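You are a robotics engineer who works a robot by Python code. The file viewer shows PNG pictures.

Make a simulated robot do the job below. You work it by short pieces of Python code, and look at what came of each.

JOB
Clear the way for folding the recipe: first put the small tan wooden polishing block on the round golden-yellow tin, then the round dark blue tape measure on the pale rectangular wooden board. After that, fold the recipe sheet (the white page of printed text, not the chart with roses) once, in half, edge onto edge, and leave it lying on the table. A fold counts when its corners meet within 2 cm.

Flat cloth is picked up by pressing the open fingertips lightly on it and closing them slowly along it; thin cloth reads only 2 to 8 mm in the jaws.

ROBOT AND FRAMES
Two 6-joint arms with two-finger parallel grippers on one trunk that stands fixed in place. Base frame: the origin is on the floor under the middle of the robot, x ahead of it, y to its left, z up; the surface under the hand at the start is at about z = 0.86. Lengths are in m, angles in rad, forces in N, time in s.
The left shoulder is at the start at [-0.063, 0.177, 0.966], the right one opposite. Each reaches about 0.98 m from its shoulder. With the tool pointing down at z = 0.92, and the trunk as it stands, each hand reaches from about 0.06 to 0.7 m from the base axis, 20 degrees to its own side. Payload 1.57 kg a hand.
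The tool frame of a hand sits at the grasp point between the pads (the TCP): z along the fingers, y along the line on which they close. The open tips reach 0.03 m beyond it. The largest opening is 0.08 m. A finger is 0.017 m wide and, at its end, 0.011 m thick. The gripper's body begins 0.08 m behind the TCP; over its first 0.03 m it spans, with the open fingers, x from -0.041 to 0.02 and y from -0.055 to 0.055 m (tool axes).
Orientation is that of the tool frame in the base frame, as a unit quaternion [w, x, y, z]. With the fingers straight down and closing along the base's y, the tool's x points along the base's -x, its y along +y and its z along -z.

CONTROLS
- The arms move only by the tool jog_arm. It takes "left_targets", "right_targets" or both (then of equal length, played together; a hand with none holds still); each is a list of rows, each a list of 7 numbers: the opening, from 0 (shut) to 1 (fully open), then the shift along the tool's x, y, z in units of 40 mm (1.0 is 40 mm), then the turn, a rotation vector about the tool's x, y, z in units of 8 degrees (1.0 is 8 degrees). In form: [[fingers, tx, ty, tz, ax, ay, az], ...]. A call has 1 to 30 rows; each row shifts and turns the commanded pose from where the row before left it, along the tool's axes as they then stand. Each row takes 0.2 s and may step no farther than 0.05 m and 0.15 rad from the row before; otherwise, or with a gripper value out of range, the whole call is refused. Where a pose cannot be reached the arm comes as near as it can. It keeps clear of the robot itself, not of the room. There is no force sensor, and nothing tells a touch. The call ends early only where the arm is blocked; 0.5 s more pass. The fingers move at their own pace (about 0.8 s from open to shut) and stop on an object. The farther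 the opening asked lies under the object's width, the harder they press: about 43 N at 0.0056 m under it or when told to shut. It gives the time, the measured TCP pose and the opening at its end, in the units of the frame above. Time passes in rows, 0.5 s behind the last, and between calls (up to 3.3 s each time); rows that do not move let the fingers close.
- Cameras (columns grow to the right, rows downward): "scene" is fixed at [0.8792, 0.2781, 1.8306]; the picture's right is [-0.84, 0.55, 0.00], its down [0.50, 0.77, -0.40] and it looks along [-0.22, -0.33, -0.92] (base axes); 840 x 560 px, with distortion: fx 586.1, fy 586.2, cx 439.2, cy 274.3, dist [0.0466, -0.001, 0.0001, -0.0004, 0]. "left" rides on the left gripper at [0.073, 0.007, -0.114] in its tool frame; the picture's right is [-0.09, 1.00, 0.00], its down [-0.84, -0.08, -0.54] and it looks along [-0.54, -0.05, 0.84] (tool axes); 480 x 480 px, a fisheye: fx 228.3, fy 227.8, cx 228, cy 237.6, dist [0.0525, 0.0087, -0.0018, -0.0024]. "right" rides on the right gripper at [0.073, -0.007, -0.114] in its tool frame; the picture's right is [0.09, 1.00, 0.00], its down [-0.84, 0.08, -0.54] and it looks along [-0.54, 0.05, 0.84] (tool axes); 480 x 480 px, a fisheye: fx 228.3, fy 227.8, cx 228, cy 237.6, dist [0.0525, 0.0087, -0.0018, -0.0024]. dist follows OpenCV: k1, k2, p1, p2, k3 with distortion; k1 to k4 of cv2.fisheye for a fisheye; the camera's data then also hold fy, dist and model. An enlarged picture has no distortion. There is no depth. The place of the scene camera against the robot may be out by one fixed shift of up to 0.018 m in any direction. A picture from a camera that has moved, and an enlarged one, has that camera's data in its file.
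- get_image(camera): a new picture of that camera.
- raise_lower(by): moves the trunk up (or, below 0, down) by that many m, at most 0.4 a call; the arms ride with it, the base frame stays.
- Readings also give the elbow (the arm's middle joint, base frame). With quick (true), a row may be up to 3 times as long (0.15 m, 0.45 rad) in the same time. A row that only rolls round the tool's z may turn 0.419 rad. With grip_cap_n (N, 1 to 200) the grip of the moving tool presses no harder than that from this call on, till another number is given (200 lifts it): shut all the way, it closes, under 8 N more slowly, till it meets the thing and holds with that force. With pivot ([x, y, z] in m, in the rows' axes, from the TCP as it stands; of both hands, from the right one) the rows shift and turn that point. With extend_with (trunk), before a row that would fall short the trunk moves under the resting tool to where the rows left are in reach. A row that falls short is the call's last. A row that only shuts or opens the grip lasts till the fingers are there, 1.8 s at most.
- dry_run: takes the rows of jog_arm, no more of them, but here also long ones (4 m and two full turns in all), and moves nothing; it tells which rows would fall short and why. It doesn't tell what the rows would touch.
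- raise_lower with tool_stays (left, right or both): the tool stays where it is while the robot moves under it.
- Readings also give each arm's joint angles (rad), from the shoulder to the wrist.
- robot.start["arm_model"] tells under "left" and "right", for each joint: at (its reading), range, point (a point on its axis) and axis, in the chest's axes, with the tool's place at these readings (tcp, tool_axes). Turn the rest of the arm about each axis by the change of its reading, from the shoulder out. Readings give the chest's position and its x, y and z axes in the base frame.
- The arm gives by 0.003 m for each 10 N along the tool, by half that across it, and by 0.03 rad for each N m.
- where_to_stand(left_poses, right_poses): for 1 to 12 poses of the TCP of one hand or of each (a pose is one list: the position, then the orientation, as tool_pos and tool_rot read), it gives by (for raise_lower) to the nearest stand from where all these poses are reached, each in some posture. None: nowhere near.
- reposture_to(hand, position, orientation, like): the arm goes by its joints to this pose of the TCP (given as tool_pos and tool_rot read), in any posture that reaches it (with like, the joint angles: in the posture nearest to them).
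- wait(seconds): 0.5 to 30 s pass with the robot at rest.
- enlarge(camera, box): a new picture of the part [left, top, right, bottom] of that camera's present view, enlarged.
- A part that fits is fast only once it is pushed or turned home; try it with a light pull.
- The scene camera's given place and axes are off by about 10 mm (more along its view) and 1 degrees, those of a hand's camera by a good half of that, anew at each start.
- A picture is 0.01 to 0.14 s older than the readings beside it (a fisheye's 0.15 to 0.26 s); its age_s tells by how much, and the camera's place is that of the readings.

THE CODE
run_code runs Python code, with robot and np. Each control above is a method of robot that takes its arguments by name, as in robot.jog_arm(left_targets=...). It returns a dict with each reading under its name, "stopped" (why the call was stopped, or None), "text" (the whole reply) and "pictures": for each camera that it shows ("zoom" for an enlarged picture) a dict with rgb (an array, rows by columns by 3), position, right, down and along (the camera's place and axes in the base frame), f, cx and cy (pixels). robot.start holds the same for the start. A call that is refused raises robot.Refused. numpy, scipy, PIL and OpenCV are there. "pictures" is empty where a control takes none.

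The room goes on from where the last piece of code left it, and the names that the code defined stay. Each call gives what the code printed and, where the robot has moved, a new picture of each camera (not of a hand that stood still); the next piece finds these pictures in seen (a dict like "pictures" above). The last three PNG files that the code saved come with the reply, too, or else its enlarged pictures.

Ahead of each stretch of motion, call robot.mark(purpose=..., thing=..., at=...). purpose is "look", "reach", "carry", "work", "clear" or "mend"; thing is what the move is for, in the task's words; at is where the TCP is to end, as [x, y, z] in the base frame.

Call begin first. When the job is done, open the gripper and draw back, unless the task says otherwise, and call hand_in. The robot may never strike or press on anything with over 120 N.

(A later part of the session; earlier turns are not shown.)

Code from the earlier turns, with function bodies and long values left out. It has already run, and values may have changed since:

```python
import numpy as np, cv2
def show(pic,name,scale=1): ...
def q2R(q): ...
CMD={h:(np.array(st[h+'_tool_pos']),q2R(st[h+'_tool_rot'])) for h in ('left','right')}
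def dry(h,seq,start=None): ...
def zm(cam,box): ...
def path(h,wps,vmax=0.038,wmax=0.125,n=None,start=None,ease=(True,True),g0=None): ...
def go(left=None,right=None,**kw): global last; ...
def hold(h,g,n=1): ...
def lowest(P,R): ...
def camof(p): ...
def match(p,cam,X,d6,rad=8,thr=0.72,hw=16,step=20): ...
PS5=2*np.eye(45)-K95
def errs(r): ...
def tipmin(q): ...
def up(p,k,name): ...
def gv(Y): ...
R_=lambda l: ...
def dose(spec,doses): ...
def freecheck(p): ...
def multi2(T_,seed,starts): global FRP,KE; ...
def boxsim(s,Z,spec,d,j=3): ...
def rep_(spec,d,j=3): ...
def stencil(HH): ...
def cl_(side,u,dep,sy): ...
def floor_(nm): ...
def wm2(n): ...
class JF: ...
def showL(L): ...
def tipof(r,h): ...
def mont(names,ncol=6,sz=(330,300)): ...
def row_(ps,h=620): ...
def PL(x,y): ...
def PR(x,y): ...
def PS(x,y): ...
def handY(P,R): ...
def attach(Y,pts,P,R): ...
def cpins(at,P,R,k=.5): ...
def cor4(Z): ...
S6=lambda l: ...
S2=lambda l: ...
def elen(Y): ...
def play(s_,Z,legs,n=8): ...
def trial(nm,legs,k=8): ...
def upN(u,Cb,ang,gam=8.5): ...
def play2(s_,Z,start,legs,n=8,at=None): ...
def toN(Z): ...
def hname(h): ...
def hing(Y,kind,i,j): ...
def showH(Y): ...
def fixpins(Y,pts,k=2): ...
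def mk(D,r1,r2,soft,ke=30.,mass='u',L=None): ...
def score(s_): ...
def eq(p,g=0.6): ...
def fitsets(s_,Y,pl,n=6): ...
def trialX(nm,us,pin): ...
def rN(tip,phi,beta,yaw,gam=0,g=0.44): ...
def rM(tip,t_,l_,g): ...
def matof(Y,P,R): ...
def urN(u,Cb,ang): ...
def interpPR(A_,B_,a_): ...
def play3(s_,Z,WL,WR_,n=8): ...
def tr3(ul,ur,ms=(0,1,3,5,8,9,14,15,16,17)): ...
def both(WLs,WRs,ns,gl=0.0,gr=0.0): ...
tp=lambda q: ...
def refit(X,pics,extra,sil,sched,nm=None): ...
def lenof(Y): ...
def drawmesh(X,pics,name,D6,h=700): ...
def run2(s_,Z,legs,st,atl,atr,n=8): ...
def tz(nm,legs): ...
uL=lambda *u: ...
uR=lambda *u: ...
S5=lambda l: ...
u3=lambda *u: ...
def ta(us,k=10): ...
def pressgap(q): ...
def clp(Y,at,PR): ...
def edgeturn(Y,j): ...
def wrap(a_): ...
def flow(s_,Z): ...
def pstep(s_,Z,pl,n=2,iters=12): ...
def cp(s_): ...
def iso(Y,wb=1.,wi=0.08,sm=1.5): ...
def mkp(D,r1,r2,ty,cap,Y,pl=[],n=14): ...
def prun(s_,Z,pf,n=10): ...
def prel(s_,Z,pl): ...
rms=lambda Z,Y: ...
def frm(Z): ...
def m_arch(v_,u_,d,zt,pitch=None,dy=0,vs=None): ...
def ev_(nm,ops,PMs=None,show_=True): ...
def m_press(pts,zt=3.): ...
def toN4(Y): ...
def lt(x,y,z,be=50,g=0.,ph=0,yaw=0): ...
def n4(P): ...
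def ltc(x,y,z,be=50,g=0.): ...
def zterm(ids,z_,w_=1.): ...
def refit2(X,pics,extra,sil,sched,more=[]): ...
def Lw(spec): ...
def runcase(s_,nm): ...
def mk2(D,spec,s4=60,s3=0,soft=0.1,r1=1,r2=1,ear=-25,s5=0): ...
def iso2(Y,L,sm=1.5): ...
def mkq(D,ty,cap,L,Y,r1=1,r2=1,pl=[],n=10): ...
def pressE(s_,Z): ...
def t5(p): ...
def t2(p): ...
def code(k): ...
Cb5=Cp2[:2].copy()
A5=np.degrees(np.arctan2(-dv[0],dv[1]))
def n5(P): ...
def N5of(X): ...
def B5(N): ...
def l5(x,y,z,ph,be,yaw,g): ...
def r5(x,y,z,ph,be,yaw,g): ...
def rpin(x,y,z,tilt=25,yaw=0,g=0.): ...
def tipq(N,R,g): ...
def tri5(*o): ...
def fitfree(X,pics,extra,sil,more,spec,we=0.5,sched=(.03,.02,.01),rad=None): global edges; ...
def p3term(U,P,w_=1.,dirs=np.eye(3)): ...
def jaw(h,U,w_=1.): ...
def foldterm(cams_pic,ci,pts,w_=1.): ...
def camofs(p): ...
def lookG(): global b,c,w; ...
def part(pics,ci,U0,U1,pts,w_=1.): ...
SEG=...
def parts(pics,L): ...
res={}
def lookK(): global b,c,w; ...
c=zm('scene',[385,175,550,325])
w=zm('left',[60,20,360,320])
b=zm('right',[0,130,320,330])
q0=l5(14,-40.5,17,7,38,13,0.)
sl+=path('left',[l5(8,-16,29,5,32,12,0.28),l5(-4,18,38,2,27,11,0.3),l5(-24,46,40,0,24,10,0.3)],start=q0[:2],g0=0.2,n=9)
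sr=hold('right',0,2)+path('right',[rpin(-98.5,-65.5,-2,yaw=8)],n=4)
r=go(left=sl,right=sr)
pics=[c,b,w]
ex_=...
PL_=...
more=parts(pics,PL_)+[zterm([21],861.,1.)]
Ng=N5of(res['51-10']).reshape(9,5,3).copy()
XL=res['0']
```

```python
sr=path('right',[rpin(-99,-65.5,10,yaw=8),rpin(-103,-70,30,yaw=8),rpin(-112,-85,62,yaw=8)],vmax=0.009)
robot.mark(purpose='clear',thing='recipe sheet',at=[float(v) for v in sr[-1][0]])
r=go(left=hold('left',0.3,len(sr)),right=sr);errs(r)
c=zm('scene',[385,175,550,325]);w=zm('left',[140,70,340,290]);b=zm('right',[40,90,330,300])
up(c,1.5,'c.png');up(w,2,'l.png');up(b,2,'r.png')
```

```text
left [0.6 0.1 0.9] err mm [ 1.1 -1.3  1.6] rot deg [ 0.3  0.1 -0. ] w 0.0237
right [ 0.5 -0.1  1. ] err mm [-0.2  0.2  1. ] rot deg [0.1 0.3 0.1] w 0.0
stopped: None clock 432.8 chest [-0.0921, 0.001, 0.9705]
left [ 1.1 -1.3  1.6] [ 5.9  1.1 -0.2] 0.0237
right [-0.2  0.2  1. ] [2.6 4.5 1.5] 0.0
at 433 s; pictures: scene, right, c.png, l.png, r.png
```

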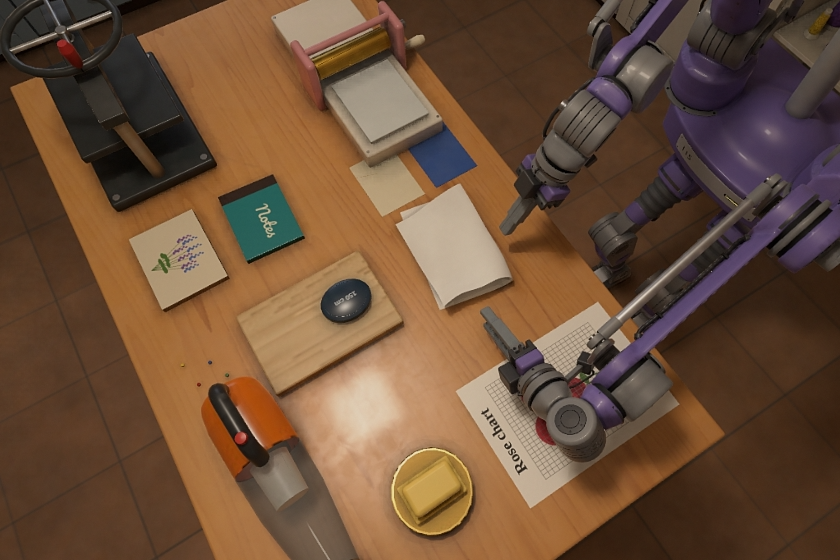

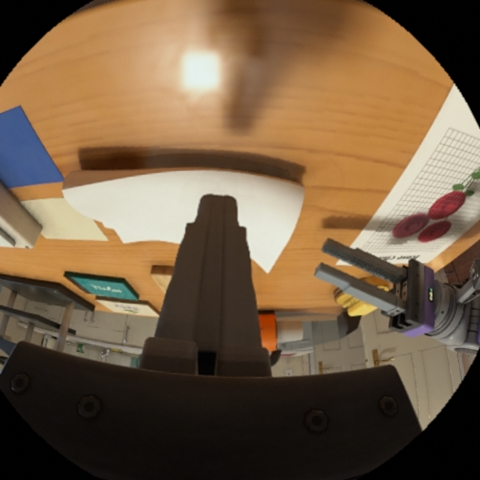

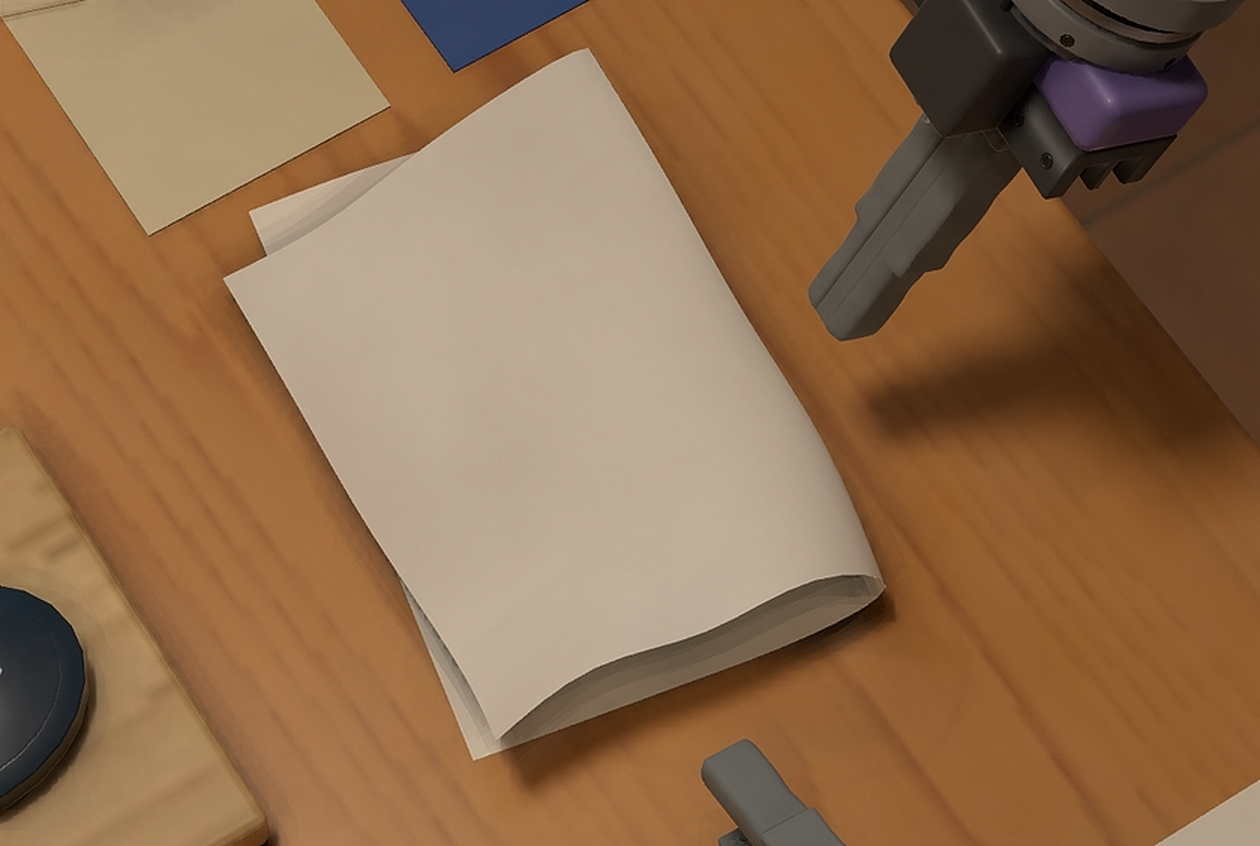

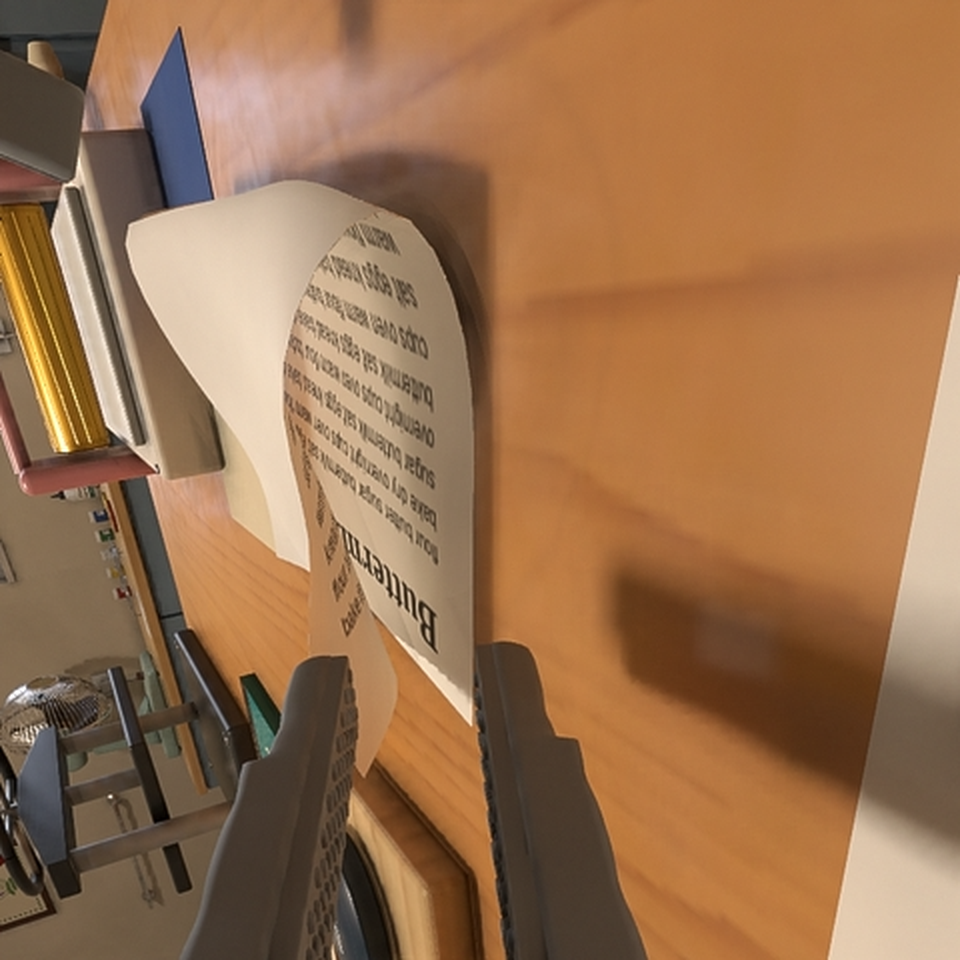

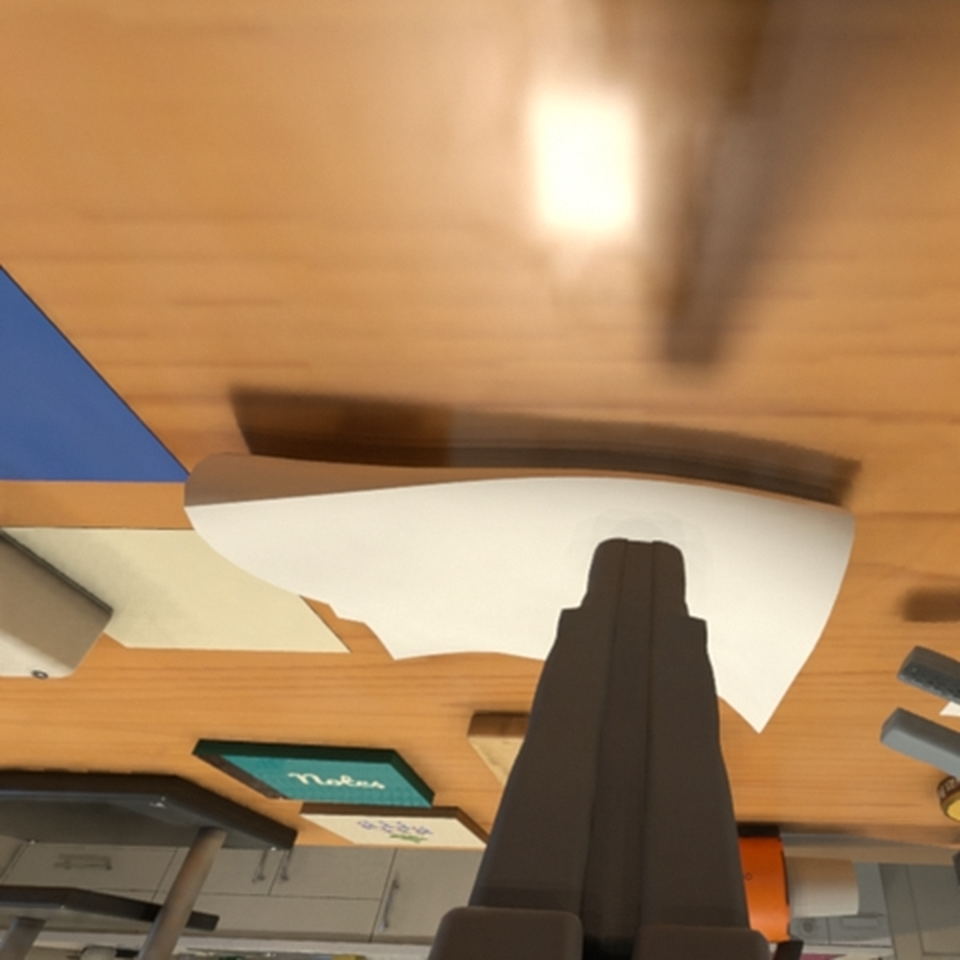

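```python
np.set_printoptions(precision=0,suppress=True,linewidth=220)
KM=(c,b,w);pics=[c,b,w]
print('A',tri5((c,*t5((223,279))),(w,*t2((276,553))),(b,*t2((395,660)))),'B',tri5((c,*t5((499,739))),(w,*t2((364,779))),(b,*t2((760,732)))),'C',tri5((c,*t5((473,760))),(w,*t2((472,724)))))
ex_=[(0,np.array([[297,0],[0,210.],[0,0],[297,210]]),S5([(499,739),(249,212),(473,760),(223,279)]),2),
(2,np.array([[297,0.],[0,0],[297,210],[148.5,0]]),S2([(364,779),(472,724),(276,553),(383,212)]),2),(1,np.array([[297,0],[297,210],[148.5,210]]),S2([(760,732),(395,660),(184,506)]),2)]
SEG['Lm']=((90,0),(297,0));SEG['Rm']=((90,210),(297,210))
PL_=[(0,'N',S5([(260,345),(300,412),(350,497),(400,577),(440,640),(475,700)]),1.5),
(0,'Lu',S5([(535,706),(575,678),(630,657),(690,640),(745,613),(800,586),(850,575)]),2),
(0,'Ll',S5([(560,729),(660,693),(760,657),(830,628),(870,605)]),1.5),(0,'F',S5([(260,238),(410,600),(435,665),(460,728)]),1.5),
(0,'Ru',S5([(280,250),(340,213),(400,167),(470,117),(530,77)]),1.5),(0,'Rl',S5([(300,193),(350,175),(400,158)]),1.5),
(2,'Lu',S2([(345,235),(312,280),(290,335),(283,410),(293,470),(308,540),(312,620)]),1.5),(2,'Ll',S2([(425,240),(455,300),(472,390),(473,500),(472,620)]),1.5),
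(2,'Ru',S2([(268,510),(250,460),(215,405),(175,350),(140,290)]),1),(2,'N',S2([(305,567),(380,745),(397,700)]),1),
(1,'Lu',S2([(850,550),(835,600),(810,655),(785,698)]),1),
(1,'Ru',S2([(200,540),(245,572),(300,597),(365,625)]),.7),(1,'Rl',S2([(190,475),(205,458)]),.7),(1,'N',S2([(450,653),(510,655),(540,659),(725,700)]),.7)]
more=parts(pics,PL_)
Ng=N5of(XL).reshape(9,5,3).copy();Ng[:3,:,2]=0;Ng[3,:,2]=5;Ng[4,:,2]=[25,25,28,34,40];Ng[4,:,0]+=[8,8,6,12,14];Ng[5,:,2]=[48,40,42,40,38];Ng[5:,:,0]+=[3,6,12,18,22];Ng[6,:,2]=[48,25,35,22,20];Ng[7,:,2]=[52,20,30,15,8];Ng[8,:,2]=[45,15,15,8,10];Ng[6:,1:,1]+=[4,8,10,12]
def fitT(X,pics,extra,more,spec={},rads=(0,0,9,6,4),we=.5,nm=None):
    for rad in rads:
        DD=[]
        if rad:
            cams=[camof(p) for p in pics]
            for i,p in enumerate(pics[:nm]):
                m=match(p,cams[i],PS5@X,D6[i],rad=rad)
                if len(m[0]):
                    k=np.linalg.norm(m[3],axis=1)<(1.0 if rad<5 else rad*0.4)
                    if k.sum(): DD.append((i,m[0][k],m[1][k],1.5 if rad<7 else 0.7))
        X,D6,cs=fitfree(X,pics,extra+DD,[],more,spec,we=we,sched=(.02,) if rad==0 else (.01,))
    print([len(d[1]) for d in DD],cs.sum().round(1),cs.round(0));return X,D6
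XM,D6=fitT(B5(Ng.reshape(-1,3)),pics,ex_,more)
print(N5of(XM).reshape(9,15));showH(XM);np.set_printoptions(precision=1,suppress=True,linewidth=220);showL(elen(XM));print(gv(XM),D6)
```

```text
A (array([  65., -186.,   10.]), array([0., 1., 1.])) B (array([37.,  5., 40.]), array([1., 2., 1.])) C (array([41., -6., -2.]), array([0., 0.]))
[46] 36.2 [ 3.  5.  0.  3.  1.  1.  0.  0.  0.  0.  1.  0.  0.  0.  1.  1.  0.  0. 12.  0.  4.  4.]
[[  41.   -6.   -1.   43.  -57.   -0.   45. -109.    9.   48. -161.    9.   49. -213.   -1.]
 [   4.   -6.    0.    7.  -59.    1.    9. -111.    4.   12. -162.    5.   13. -215.    1.]
 [ -31.   -8.    1.  -29.  -60.    1.  -27. -112.    1.  -25. -163.    1.  -24. -216.    3.]
 [ -67.   -9.    2.  -65.  -61.   -0.  -64. -113.    4.  -62. -164.    4.  -61. -217.    8.]
 [ -96.   -9.   21. -100.  -61.   16.  -93. -112.   26.  -85. -163.   33.  -70. -212.   44.]
 [ -69.  -13.   46.  -64.  -56.   19.  -57. -106.   32.  -50. -157.   22.  -35. -204.   41.]
 [ -33.   -4.   44.  -30.  -50.   19.  -21. -100.   30.  -15. -150.   14.   -3. -200.   25.]
 [   4.   -5.   49.    4.  -43.   14.   15.  -94.   23.   20. -143.    6.   30. -193.   11.]
 [  37.    5.   40.   38.  -36.    9.   48.  -86.   11.   56. -136.    1.   65. -186.   10.]]
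0 lat  lon [  9.  -3. -11.] dia [  1. -14.   5.   9.]
1 lat [-1.  9.  2. -9.] lon [ 2.  2. -4.] dia [-1. -4. -4. 12.]
2 lat [ 2.  1. 11.  1.] lon [ 3. -5.  2.] dia [-5.  7.  1.  3.]
3 lat [34. 21. 32. 45.] lon [ 11. -12.  -8.] dia [-8. 14. 19. 29.]
4 lat [113. 138. 116. 119.] lon [-43.   7. -24.] dia [ 51.  -7.  33. -15.]
5 lat [  9.  10. -13.   9.] lon [-44.  23. -39.] dia [-6.  6. 10. 18.]
6 lat [-12.   4.  -3. -15.] lon [-55.  28. -31.] dia [26.  1.  4. 11.]
7 lat [  8.  -3.   6. -14.] lon [-49.  22. -17.] dia [-10.  14. -14.  -7.]
8 lat  lon  dia 
diag dir {np.int64(-1)}
0 lat [-0.7  0.1 -0.1 -0.2] | lon [-0.8 -0.9 -0.6 -0.4 -0.5] | dia [-0.5 -0.4 -0.3 -1.1]
1 lat [-0.  -0.4 -0.7  0. ] | lon [-1.4 -1.3 -0.5 -0.6 -0.2] | dia [-0.8 -0.6 -0.3 -0.7]
2 lat [-0.3 -0.6 -0.9 -0.1] | lon [-1.7 -0.9 -0.7  0.5  0.1] | dia [-0.8 -0.5 -0.2 -0.6]
3 lat [-0.5 -0.3 -0.6  0.1] | lon [-2.1  0.7 -0.4 -0.1  0.2] | dia [-1.  -0.4  0.2 -0.6]
4 lat [-0.4  0.1 -0.3 -0.3] | lon [ 0.4 -1.3 -0.2 -0.  -1.1] | dia [ 0.6 -0.3 -0.5 -1.2]
5 lat [-1.5 -0.2 -0.2  0.4] | lon [-0.2 -2.2 -0.2 -0.4 -0.7] | dia [ 1.4 -0.5 -0.5 -0.7]
6 lat [-0.3 -0.3 -0.1  0.3] | lon [ 0.  -2.1 -0.4 -0.6 -1. ] | dia [-0.7 -0.2 -0.3  0.3]
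7 lat [-0.4 -0.3 -0.2 -0.8] | lon [-1.6 -2.3 -0.4 -0.2 -0.9] | dia [ 0.1 -0.2 -0.5 -0.4]
8 lat [-1.1 -1.2 -0.9 -0.8] | lon  | dia 
(array([-3.4, 11. , 40.7]), array([17.2, 26.4, 10.8])) [[ 0.1  0.1 -0.   0.2  0.1 -0. ]
 [-0.5 -0.  -0.5 -0.8  0.2 -0.2]
 [ 1.4  0.4  0.4 -0.6 -0.7  1.2]]
at 433 s; pictures: none, as the robot has not moved
```

```python
def setframe(Cn,Dn):
    """new working frame at lower corner C (given in the present frame)"""
    global Cb5,A5
    Cb=B5(np.r_[Cn[:2],0])[:2]/1000;d=np.array(Cn[:2])-np.array(Dn[:2]);A5=A5+np.degrees(np.arctan2(-d[0],d[1]));Cb5=Cb;print('frame',Cb5*1000,A5)
NM=N5of(XM);setframe(NM[0],NM[4]);NM=N5of(XM);np.set_printoptions(precision=0,suppress=True,linewidth=220);print(NM.reshape(9,15)[3:])
def lc(x,y,z,be=50,g=0.,yaw=0):
    b_=np.radians(be);return l5(x,y-11*np.sin(b_),z+11*np.cos(b_),0,be,yaw,g)
print(n5(tp(CMD['left'])),n5(tp(CMD['right'])))
sl=path('left',[l5(-92,30,72,0,36,4,0.1),lc(-112,-25,62,48),lc(-117,-47,30),lc(-120,-50,10),lc(-122,-51,0.0)],vmax=0.014,wmax=0.11)
sr=path('right',[rpin(-130,-150,66,tilt=14,yaw=0)],n=len(sl))
print(len(sl),dry('left',sl)['text'],dry('right',sr)['text'],min(pressgap(q) for q in sr))
robot.mark(purpose='work',thing='recipe sheet',at=[float(v) for v in sl[-1][0]])
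r=go(left=sl,right=sr);np.set_printoptions(precision=1,suppress=True,linewidth=220);errs(r)
c=zm('scene',[385,175,550,325]);w=zm('left',[60,130,330,360]);b=zm('right',[100,110,400,320])
up(c,1.5,'c.png');up(w,2,'l.png');up(b,2,'r.png')
```

```text
frame [694.  -20.4] -11.115897644764203
[[-107.    1.    2. -108.  -51.   -0. -109. -103.    4. -109. -155.    4. -110. -207.    8.]
 [-137.    2.   21. -143.  -50.   16. -138. -101.   26. -132. -153.   33. -119. -202.   44.]
 [-109.   -3.   46. -107.  -46.   19. -102.  -96.   32.  -97. -147.   22.  -84. -195.   41.]
 [ -73.    5.   44.  -72.  -41.   19.  -66.  -92.   30.  -61. -142.   14.  -52. -193.   25.]
 [ -37.    2.   49.  -38.  -36.   14.  -30.  -87.   23.  -26. -136.    6.  -19. -187.   11.]
 [  -3.   11.   40.   -4.  -30.    9.    4.  -80.   11.   10. -131.    1.   17. -181.   10.]]
[-63.  54.  40.] [-148.  -72.   66.]
17 every row is in reach every row is in reach 0.1456541112101225
left [ 1. -0.  1.] err mm [ 0.  0. -0.] rot deg [-0. -0.  0.] w 0.0
right [ 1. -0.  1.] err mm [1. 1. 1.] rot deg [0. 0. 0.] w 0.0
stopped: None clock 436.7 chest [-0.0921, 0.001, 0.9705]
left [ 0.2  0.1 -0.2] [-5.3 -2.8  3.5] 0.0
right [1.4 1.2 0.8] [1.8 4.4 2.4] 0.0
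at 437 s; pictures: scene, right, left, c.png, l.png, r.png
```

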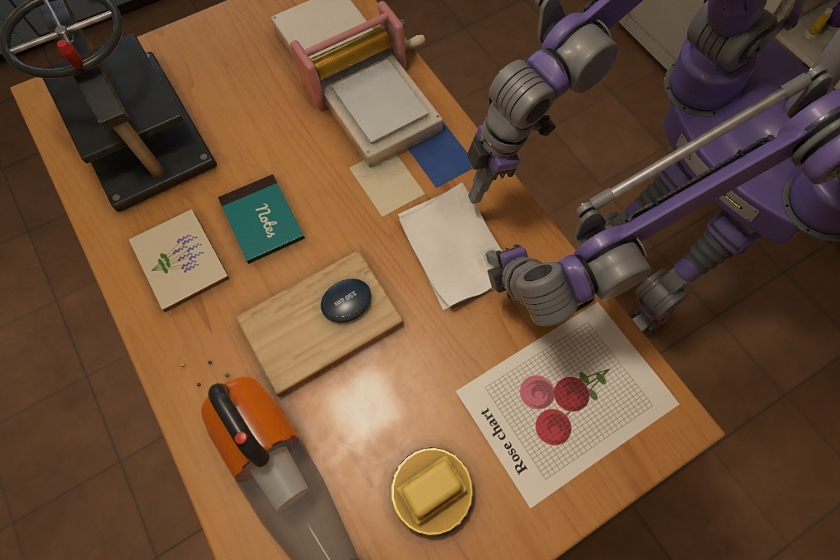

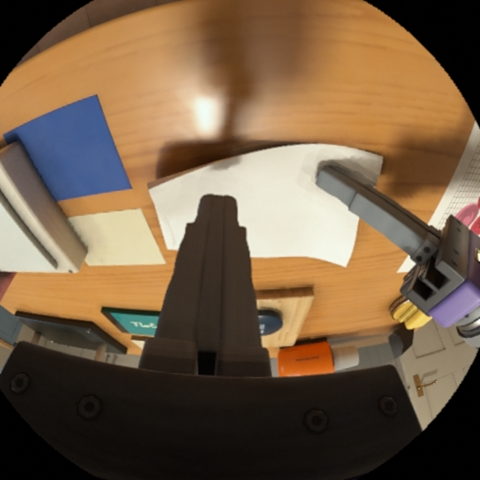

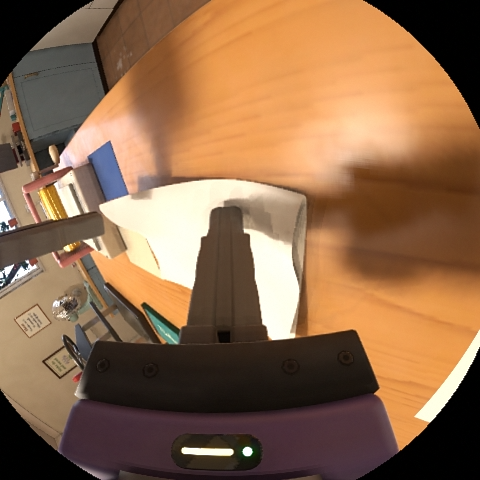

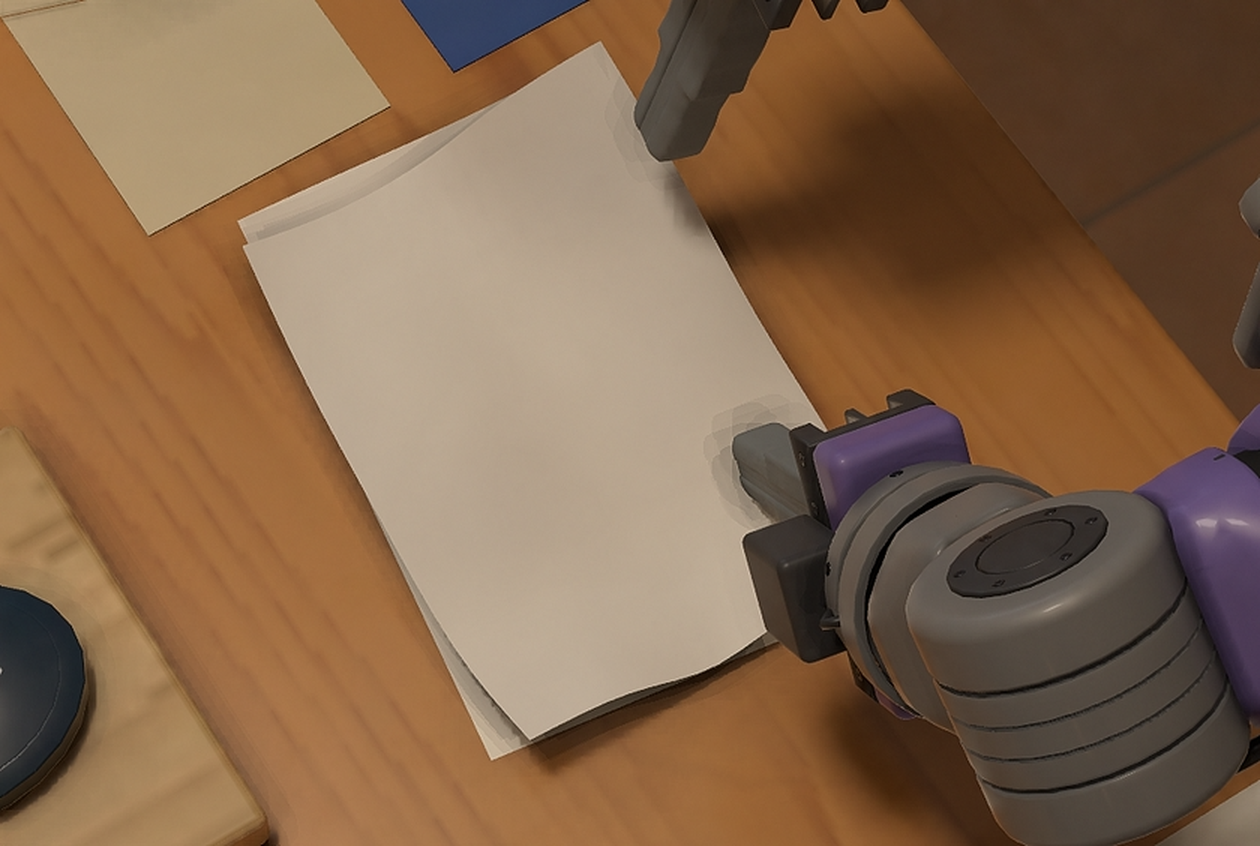

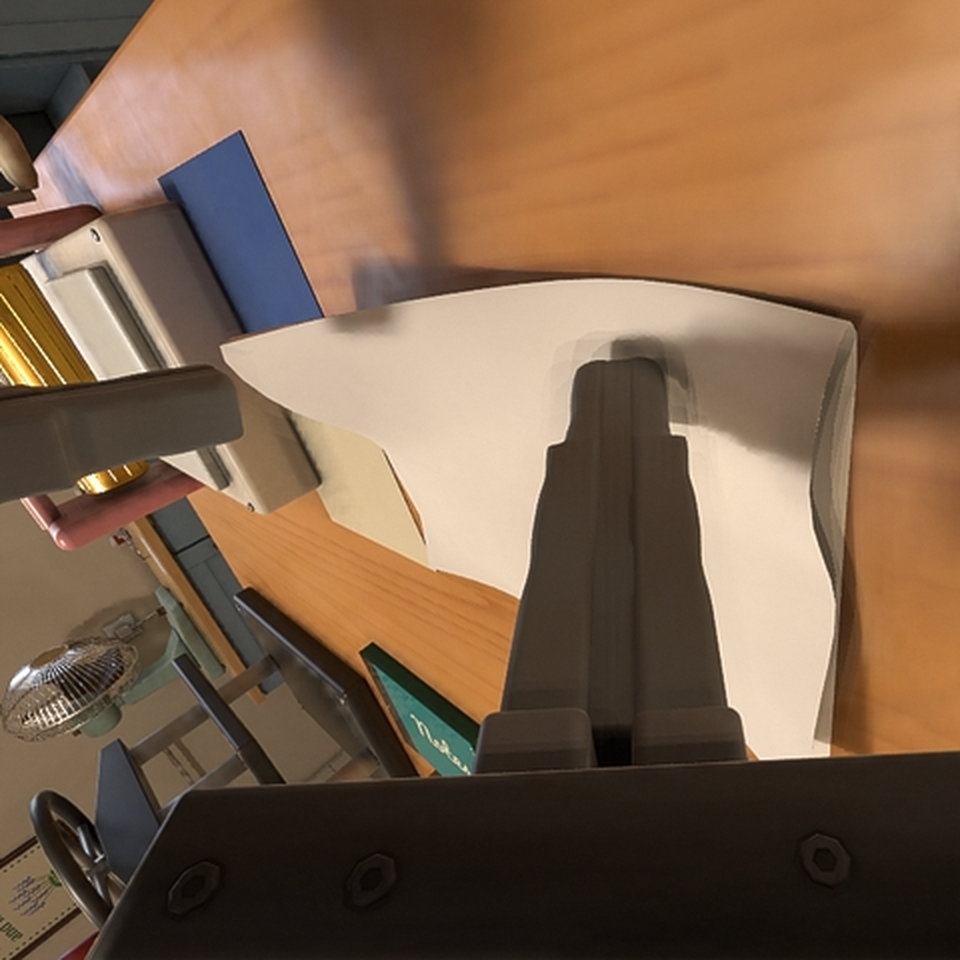

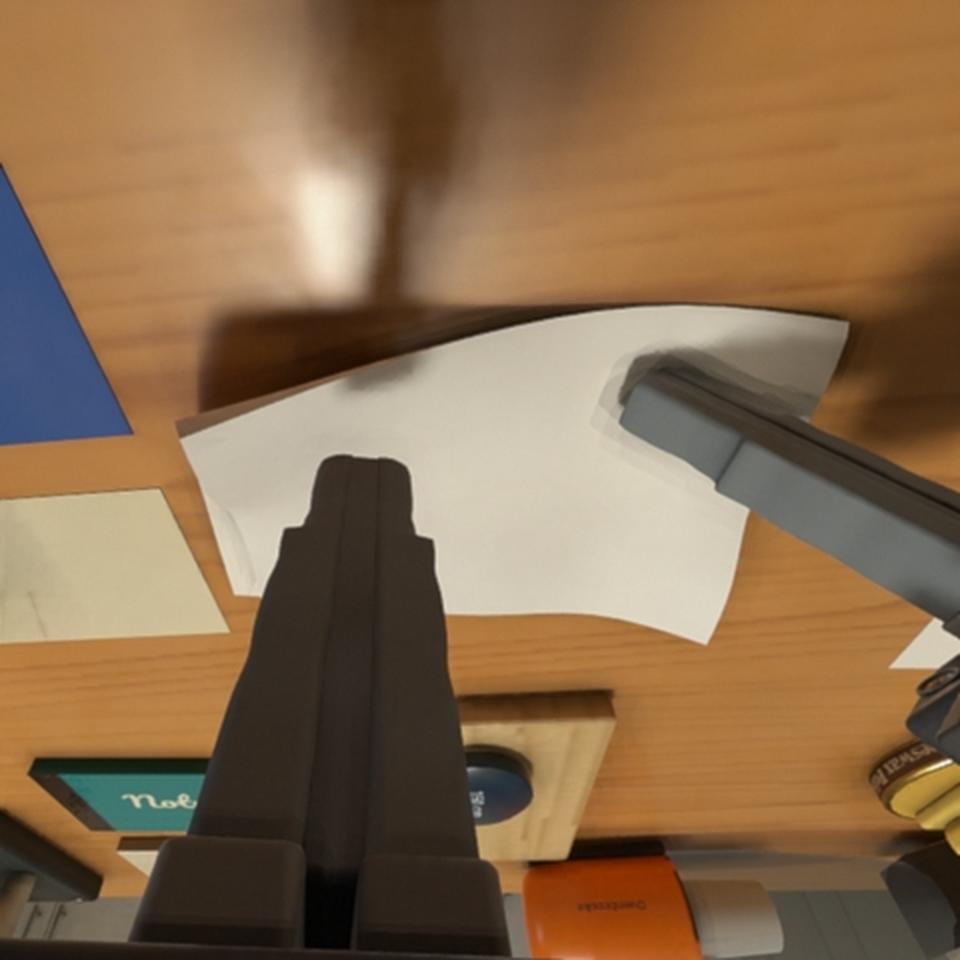

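```python
np.set_printoptions(precision=0,suppress=True,linewidth=220)
KN=(c,b,w);pics=[c,b,w]
ex_=[(0,np.array([[297,0],[0,210.],[0,0],[297,210],[148.5,210]]),S5([(531,741),(237,220),(492,760),(243,245),(600,42)]),2),
(2,np.array([[148.5,0],[148.5,210],[297,210]]),S2([(851,321),(221,346),(436,572)]),2),(1,np.array([[297,0],[0,210],[148.5,210],[148.5,0]]),S2([(708,645),(234,595),(181,437),(849,322)]),2)]
PL_=[(0,'N',S5([(280,335),(320,417),(365,493),(410,580),(450,645),(490,695)]),1.5),
(0,'Lu',S5([(570,718),(630,694),(700,673),(740,647),(762,634)]),2),(0,'Ll',S5([(520,748),(660,692),(770,645)]),1.5),(0,'F',S5([(410,592),(440,655),(470,715)]),1.5),
(0,'Ru',S5([(300,222),(360,199),(420,160),(470,120),(540,72)]),1.5),(0,'Rl',S5([(300,191),(400,147),(470,116)]),1.5),
(0,'V',S5([(625,88),(700,215),(750,302),(800,388)]),1.5),
(2,'V',S2([(780,302),(700,286),(620,279),(530,283),(430,297),(330,317)]),1),(2,'Lu',S2([(832,365),(815,430),(810,500),(825,565),(834,620),(825,690),(815,745)]),1.5),(2,'Ll',S2([(856,380),(849,500),(838,640),(832,740)]),1.5),
(2,'Ru',S2([(250,385),(295,412),(350,430),(385,452),(410,500)]),1),
(1,'V',S2([(780,313),(700,305),(620,308),(520,324),(420,350),(320,385),(240,415)]),1),(1,'Lu',S2([(832,375),(815,412),(745,525),(728,590)]),1),(1,'N',S2([(460,614),(540,614),(610,617),(660,628)]),1)]
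more=parts(pics,PL_)+[p3term([(175,52)],[B5(np.array([-122,-51,1.]))],1.,[[0,0,1]])]
Ng=NM.reshape(9,5,3).copy();Ng[4,:,2]=[2,1,8,25,45];Ng[4,:,0]=[-148,-148,-145,-138,-128];Ng[5,:,2]=[12,2,14,18,35];Ng[5:,:,0]-=[0,3,5,6,8];Ng[6,:,2]=[15,5,15,10,15];Ng[7,:,2]=[22,5,15,8,8];Ng[8,:,2]=[20,5,8,5,10];Ng[6:,1:,1]-=10;Ng[3,:,2]=[0,0,2,8,18]
XN,D6=fitT(B5(Ng.reshape(-1,3)),pics,ex_,more,rads=(0,0,0))
print(N5of(XN).reshape(9,15));showH(XN);np.set_printoptions(precision=1,suppress=True,linewidth=220);showL(elen(XN));print(gv(XN),D6)
```

```text
[] 65.6 [ 9. 10.  0.  1.  4.  1.  0.  3.  0.  1.  1.  1.  1.  0.  0.  0.  0.  0. 12.  0. 15.  6.]
[[  -5.    3.    4.   -2.  -49.    1.    1. -101.    2.    3. -154.    1.    5. -206.   -0.]
 [ -42.    2.    5.  -39.  -51.    2.  -36. -103.    2.  -34. -155.    4.  -32. -208.    5.]
 [ -78.   -0.    3.  -76.  -53.    1.  -73. -105.   -1.  -70. -157.    1.  -68. -209.    8.]
 [-115.   -3.    3. -113.  -55.   -1. -109. -107.   -1. -107. -158.    7. -102. -207.   25.]
 [-151.   -5.    2. -151.  -57.   -1. -144. -107.   11. -133. -152.   32. -122. -196.   54.]
 [-117.   -6.   18. -114.  -54.    1. -108. -105.   -1. -102. -156.   11.  -87. -197.   41.]
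 [ -82.    1.    7.  -78.  -49.   -1.  -73.  -99.   12.  -67. -149.    3.  -63. -199.   14.]
 [ -49.    4.   21.  -42.  -43.    0.  -36.  -93.   12.  -32. -143.   -0.  -27. -193.   10.]
 [ -15.    9.   26.   -6.  -37.    3.    0.  -88.    8.    5. -139.   -1.    9. -188.   13.]]
0 lat  lon [ 3. -1. -3.] dia [ 0. -1.  4.  5.]
1 lat [ -4.  -3.  -9. -13.] lon [2. 3. 0.] dia [ 1. -3. -0. 12.]
2 lat [1. 2. 5. 4.] lon [1. 1. 0.] dia [-2.  3. 12. 22.]
3 lat [ 2. -0.  9. 19.] lon [ 3. -7. -8.] dia [ 1. 24. 34. 15.]
4 lat [155. 159. 151. 158.] lon [-32. -27. -14.] dia [ 29.  24.  23. -17.]
5 lat [ 20. -16. -56. -13.] lon [ -7.   1. -45.] dia [-20. -26.  40.  46.]
6 lat [-26.  18. -13. -44.] lon [-38.  23. -25.] dia [29.  2.  7. -0.]
7 lat [-7. -5. -0. -5.] lon [-39.  19. -22.] dia [ 4. 14. -7. -5.]
8 lat  lon  dia 
diag dir {np.int64(-1)}
0 lat [-0.1 -0.   0.1  0.1] | lon [-0.4 -0.1 -0.3 -0.2 -0.3] | dia [-0.  -0.1 -0.2 -0.4]
1 lat [-0.  -0.1 -0.   0. ] | lon [-0.3 -0.  -0.4 -0.3 -0.2] | dia [-0.1 -0.1 -0.3 -0.5]
2 lat [ 0.3 -0.2 -0.1 -0. ] | lon [-0.2  0.3 -0.5 -0.4  0. ] | dia [-0.7 -0.2 -0.4 -0.7]
3 lat [ 0.1 -0.9 -0.3 -0.6] | lon [-0.7  0.6 -0.8 -0.1  0.5] | dia [-1.4  0.3 -1.  -1.2]
4 lat [-0.5 -0.7 -1.6 -2. ] | lon [ 1.  -0.1  0.6  0.   0.2] | dia [-0.2 -2.2 -1.7 -1.5]
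5 lat [-2.1 -0.8 -0.3  0.7] | lon [ 0.3 -0.4  0.3 -0.8  0. ] | dia [-0.7 -1.  -0.2  0.2]
6 lat [-1.8 -1.5 -1.  -1. ] | lon [-1.4 -0.7 -0.1 -0.8 -1.2] | dia [-0.5  0.4  0.2  1.1]
7 lat [-0.7 -0.9 -0.7 -1.5] | lon [-2.  -0.6 -0.2 -0.2 -0.8] | dia [ 0.2  0.3  0.1 -0.1]
8 lat [-0.3 -0.7 -0.9 -1. ] | lon  | dia 
(array([-9.8,  6.4, 22.5]), array([ 4.7, 18. , 13.2])) [[-0.   0.1  0.1  0.1 -0.1  0. ]
 [-0.8 -1.4  0.2 -1.1  1.  -0.1]
 [-0.5  2.4 -1.3  0.2 -0.   0.8]]
at 437 s; pictures: none, as the robot has not moved
```

```python
sr=path('right',[rpin(-124,-152,34,tilt=14),rpin(-129,-157,16,tilt=10),rpin(-133,-163,5,tilt=6),rpin(-134,-165,0.8,tilt=5)],vmax=0.007)
sl=path('left',[lc(-122,-51,-1.0)],n=3)
robot.mark(purpose='work',thing='recipe sheet',at=[float(v) for v in sr[-1][0]])
r=go(left=sl,right=sr);errs(r)
c=zm('scene',[385,175,550,325]);w=zm('left',[60,130,330,360]);b=zm('right',[100,110,400,320])
up(c,1.5,'c.png');up(w,2,'l.png');up(b,2,'r.png')
```

```text
left [ 0.6 -0.   0.9] err mm [-0.2  0.4  1.5] rot deg [-0.3 -0.2  0.2] w 0.0
right [ 0.5 -0.2  0.9] err mm [1.  1.9 1.1] rot deg [0.3 0.4 0.2] w 0.0
stopped: None clock 439.9 chest [-0.0922, 0.001, 0.9705]
left [-0.2  0.4  1.5] [-5.3 -2.8  3.5] 0.0
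right [1.  1.9 1.1] [4.9 6.4 3.8] 0.0
at 441 s; pictures: scene, right, c.png, l.png, r.png
```

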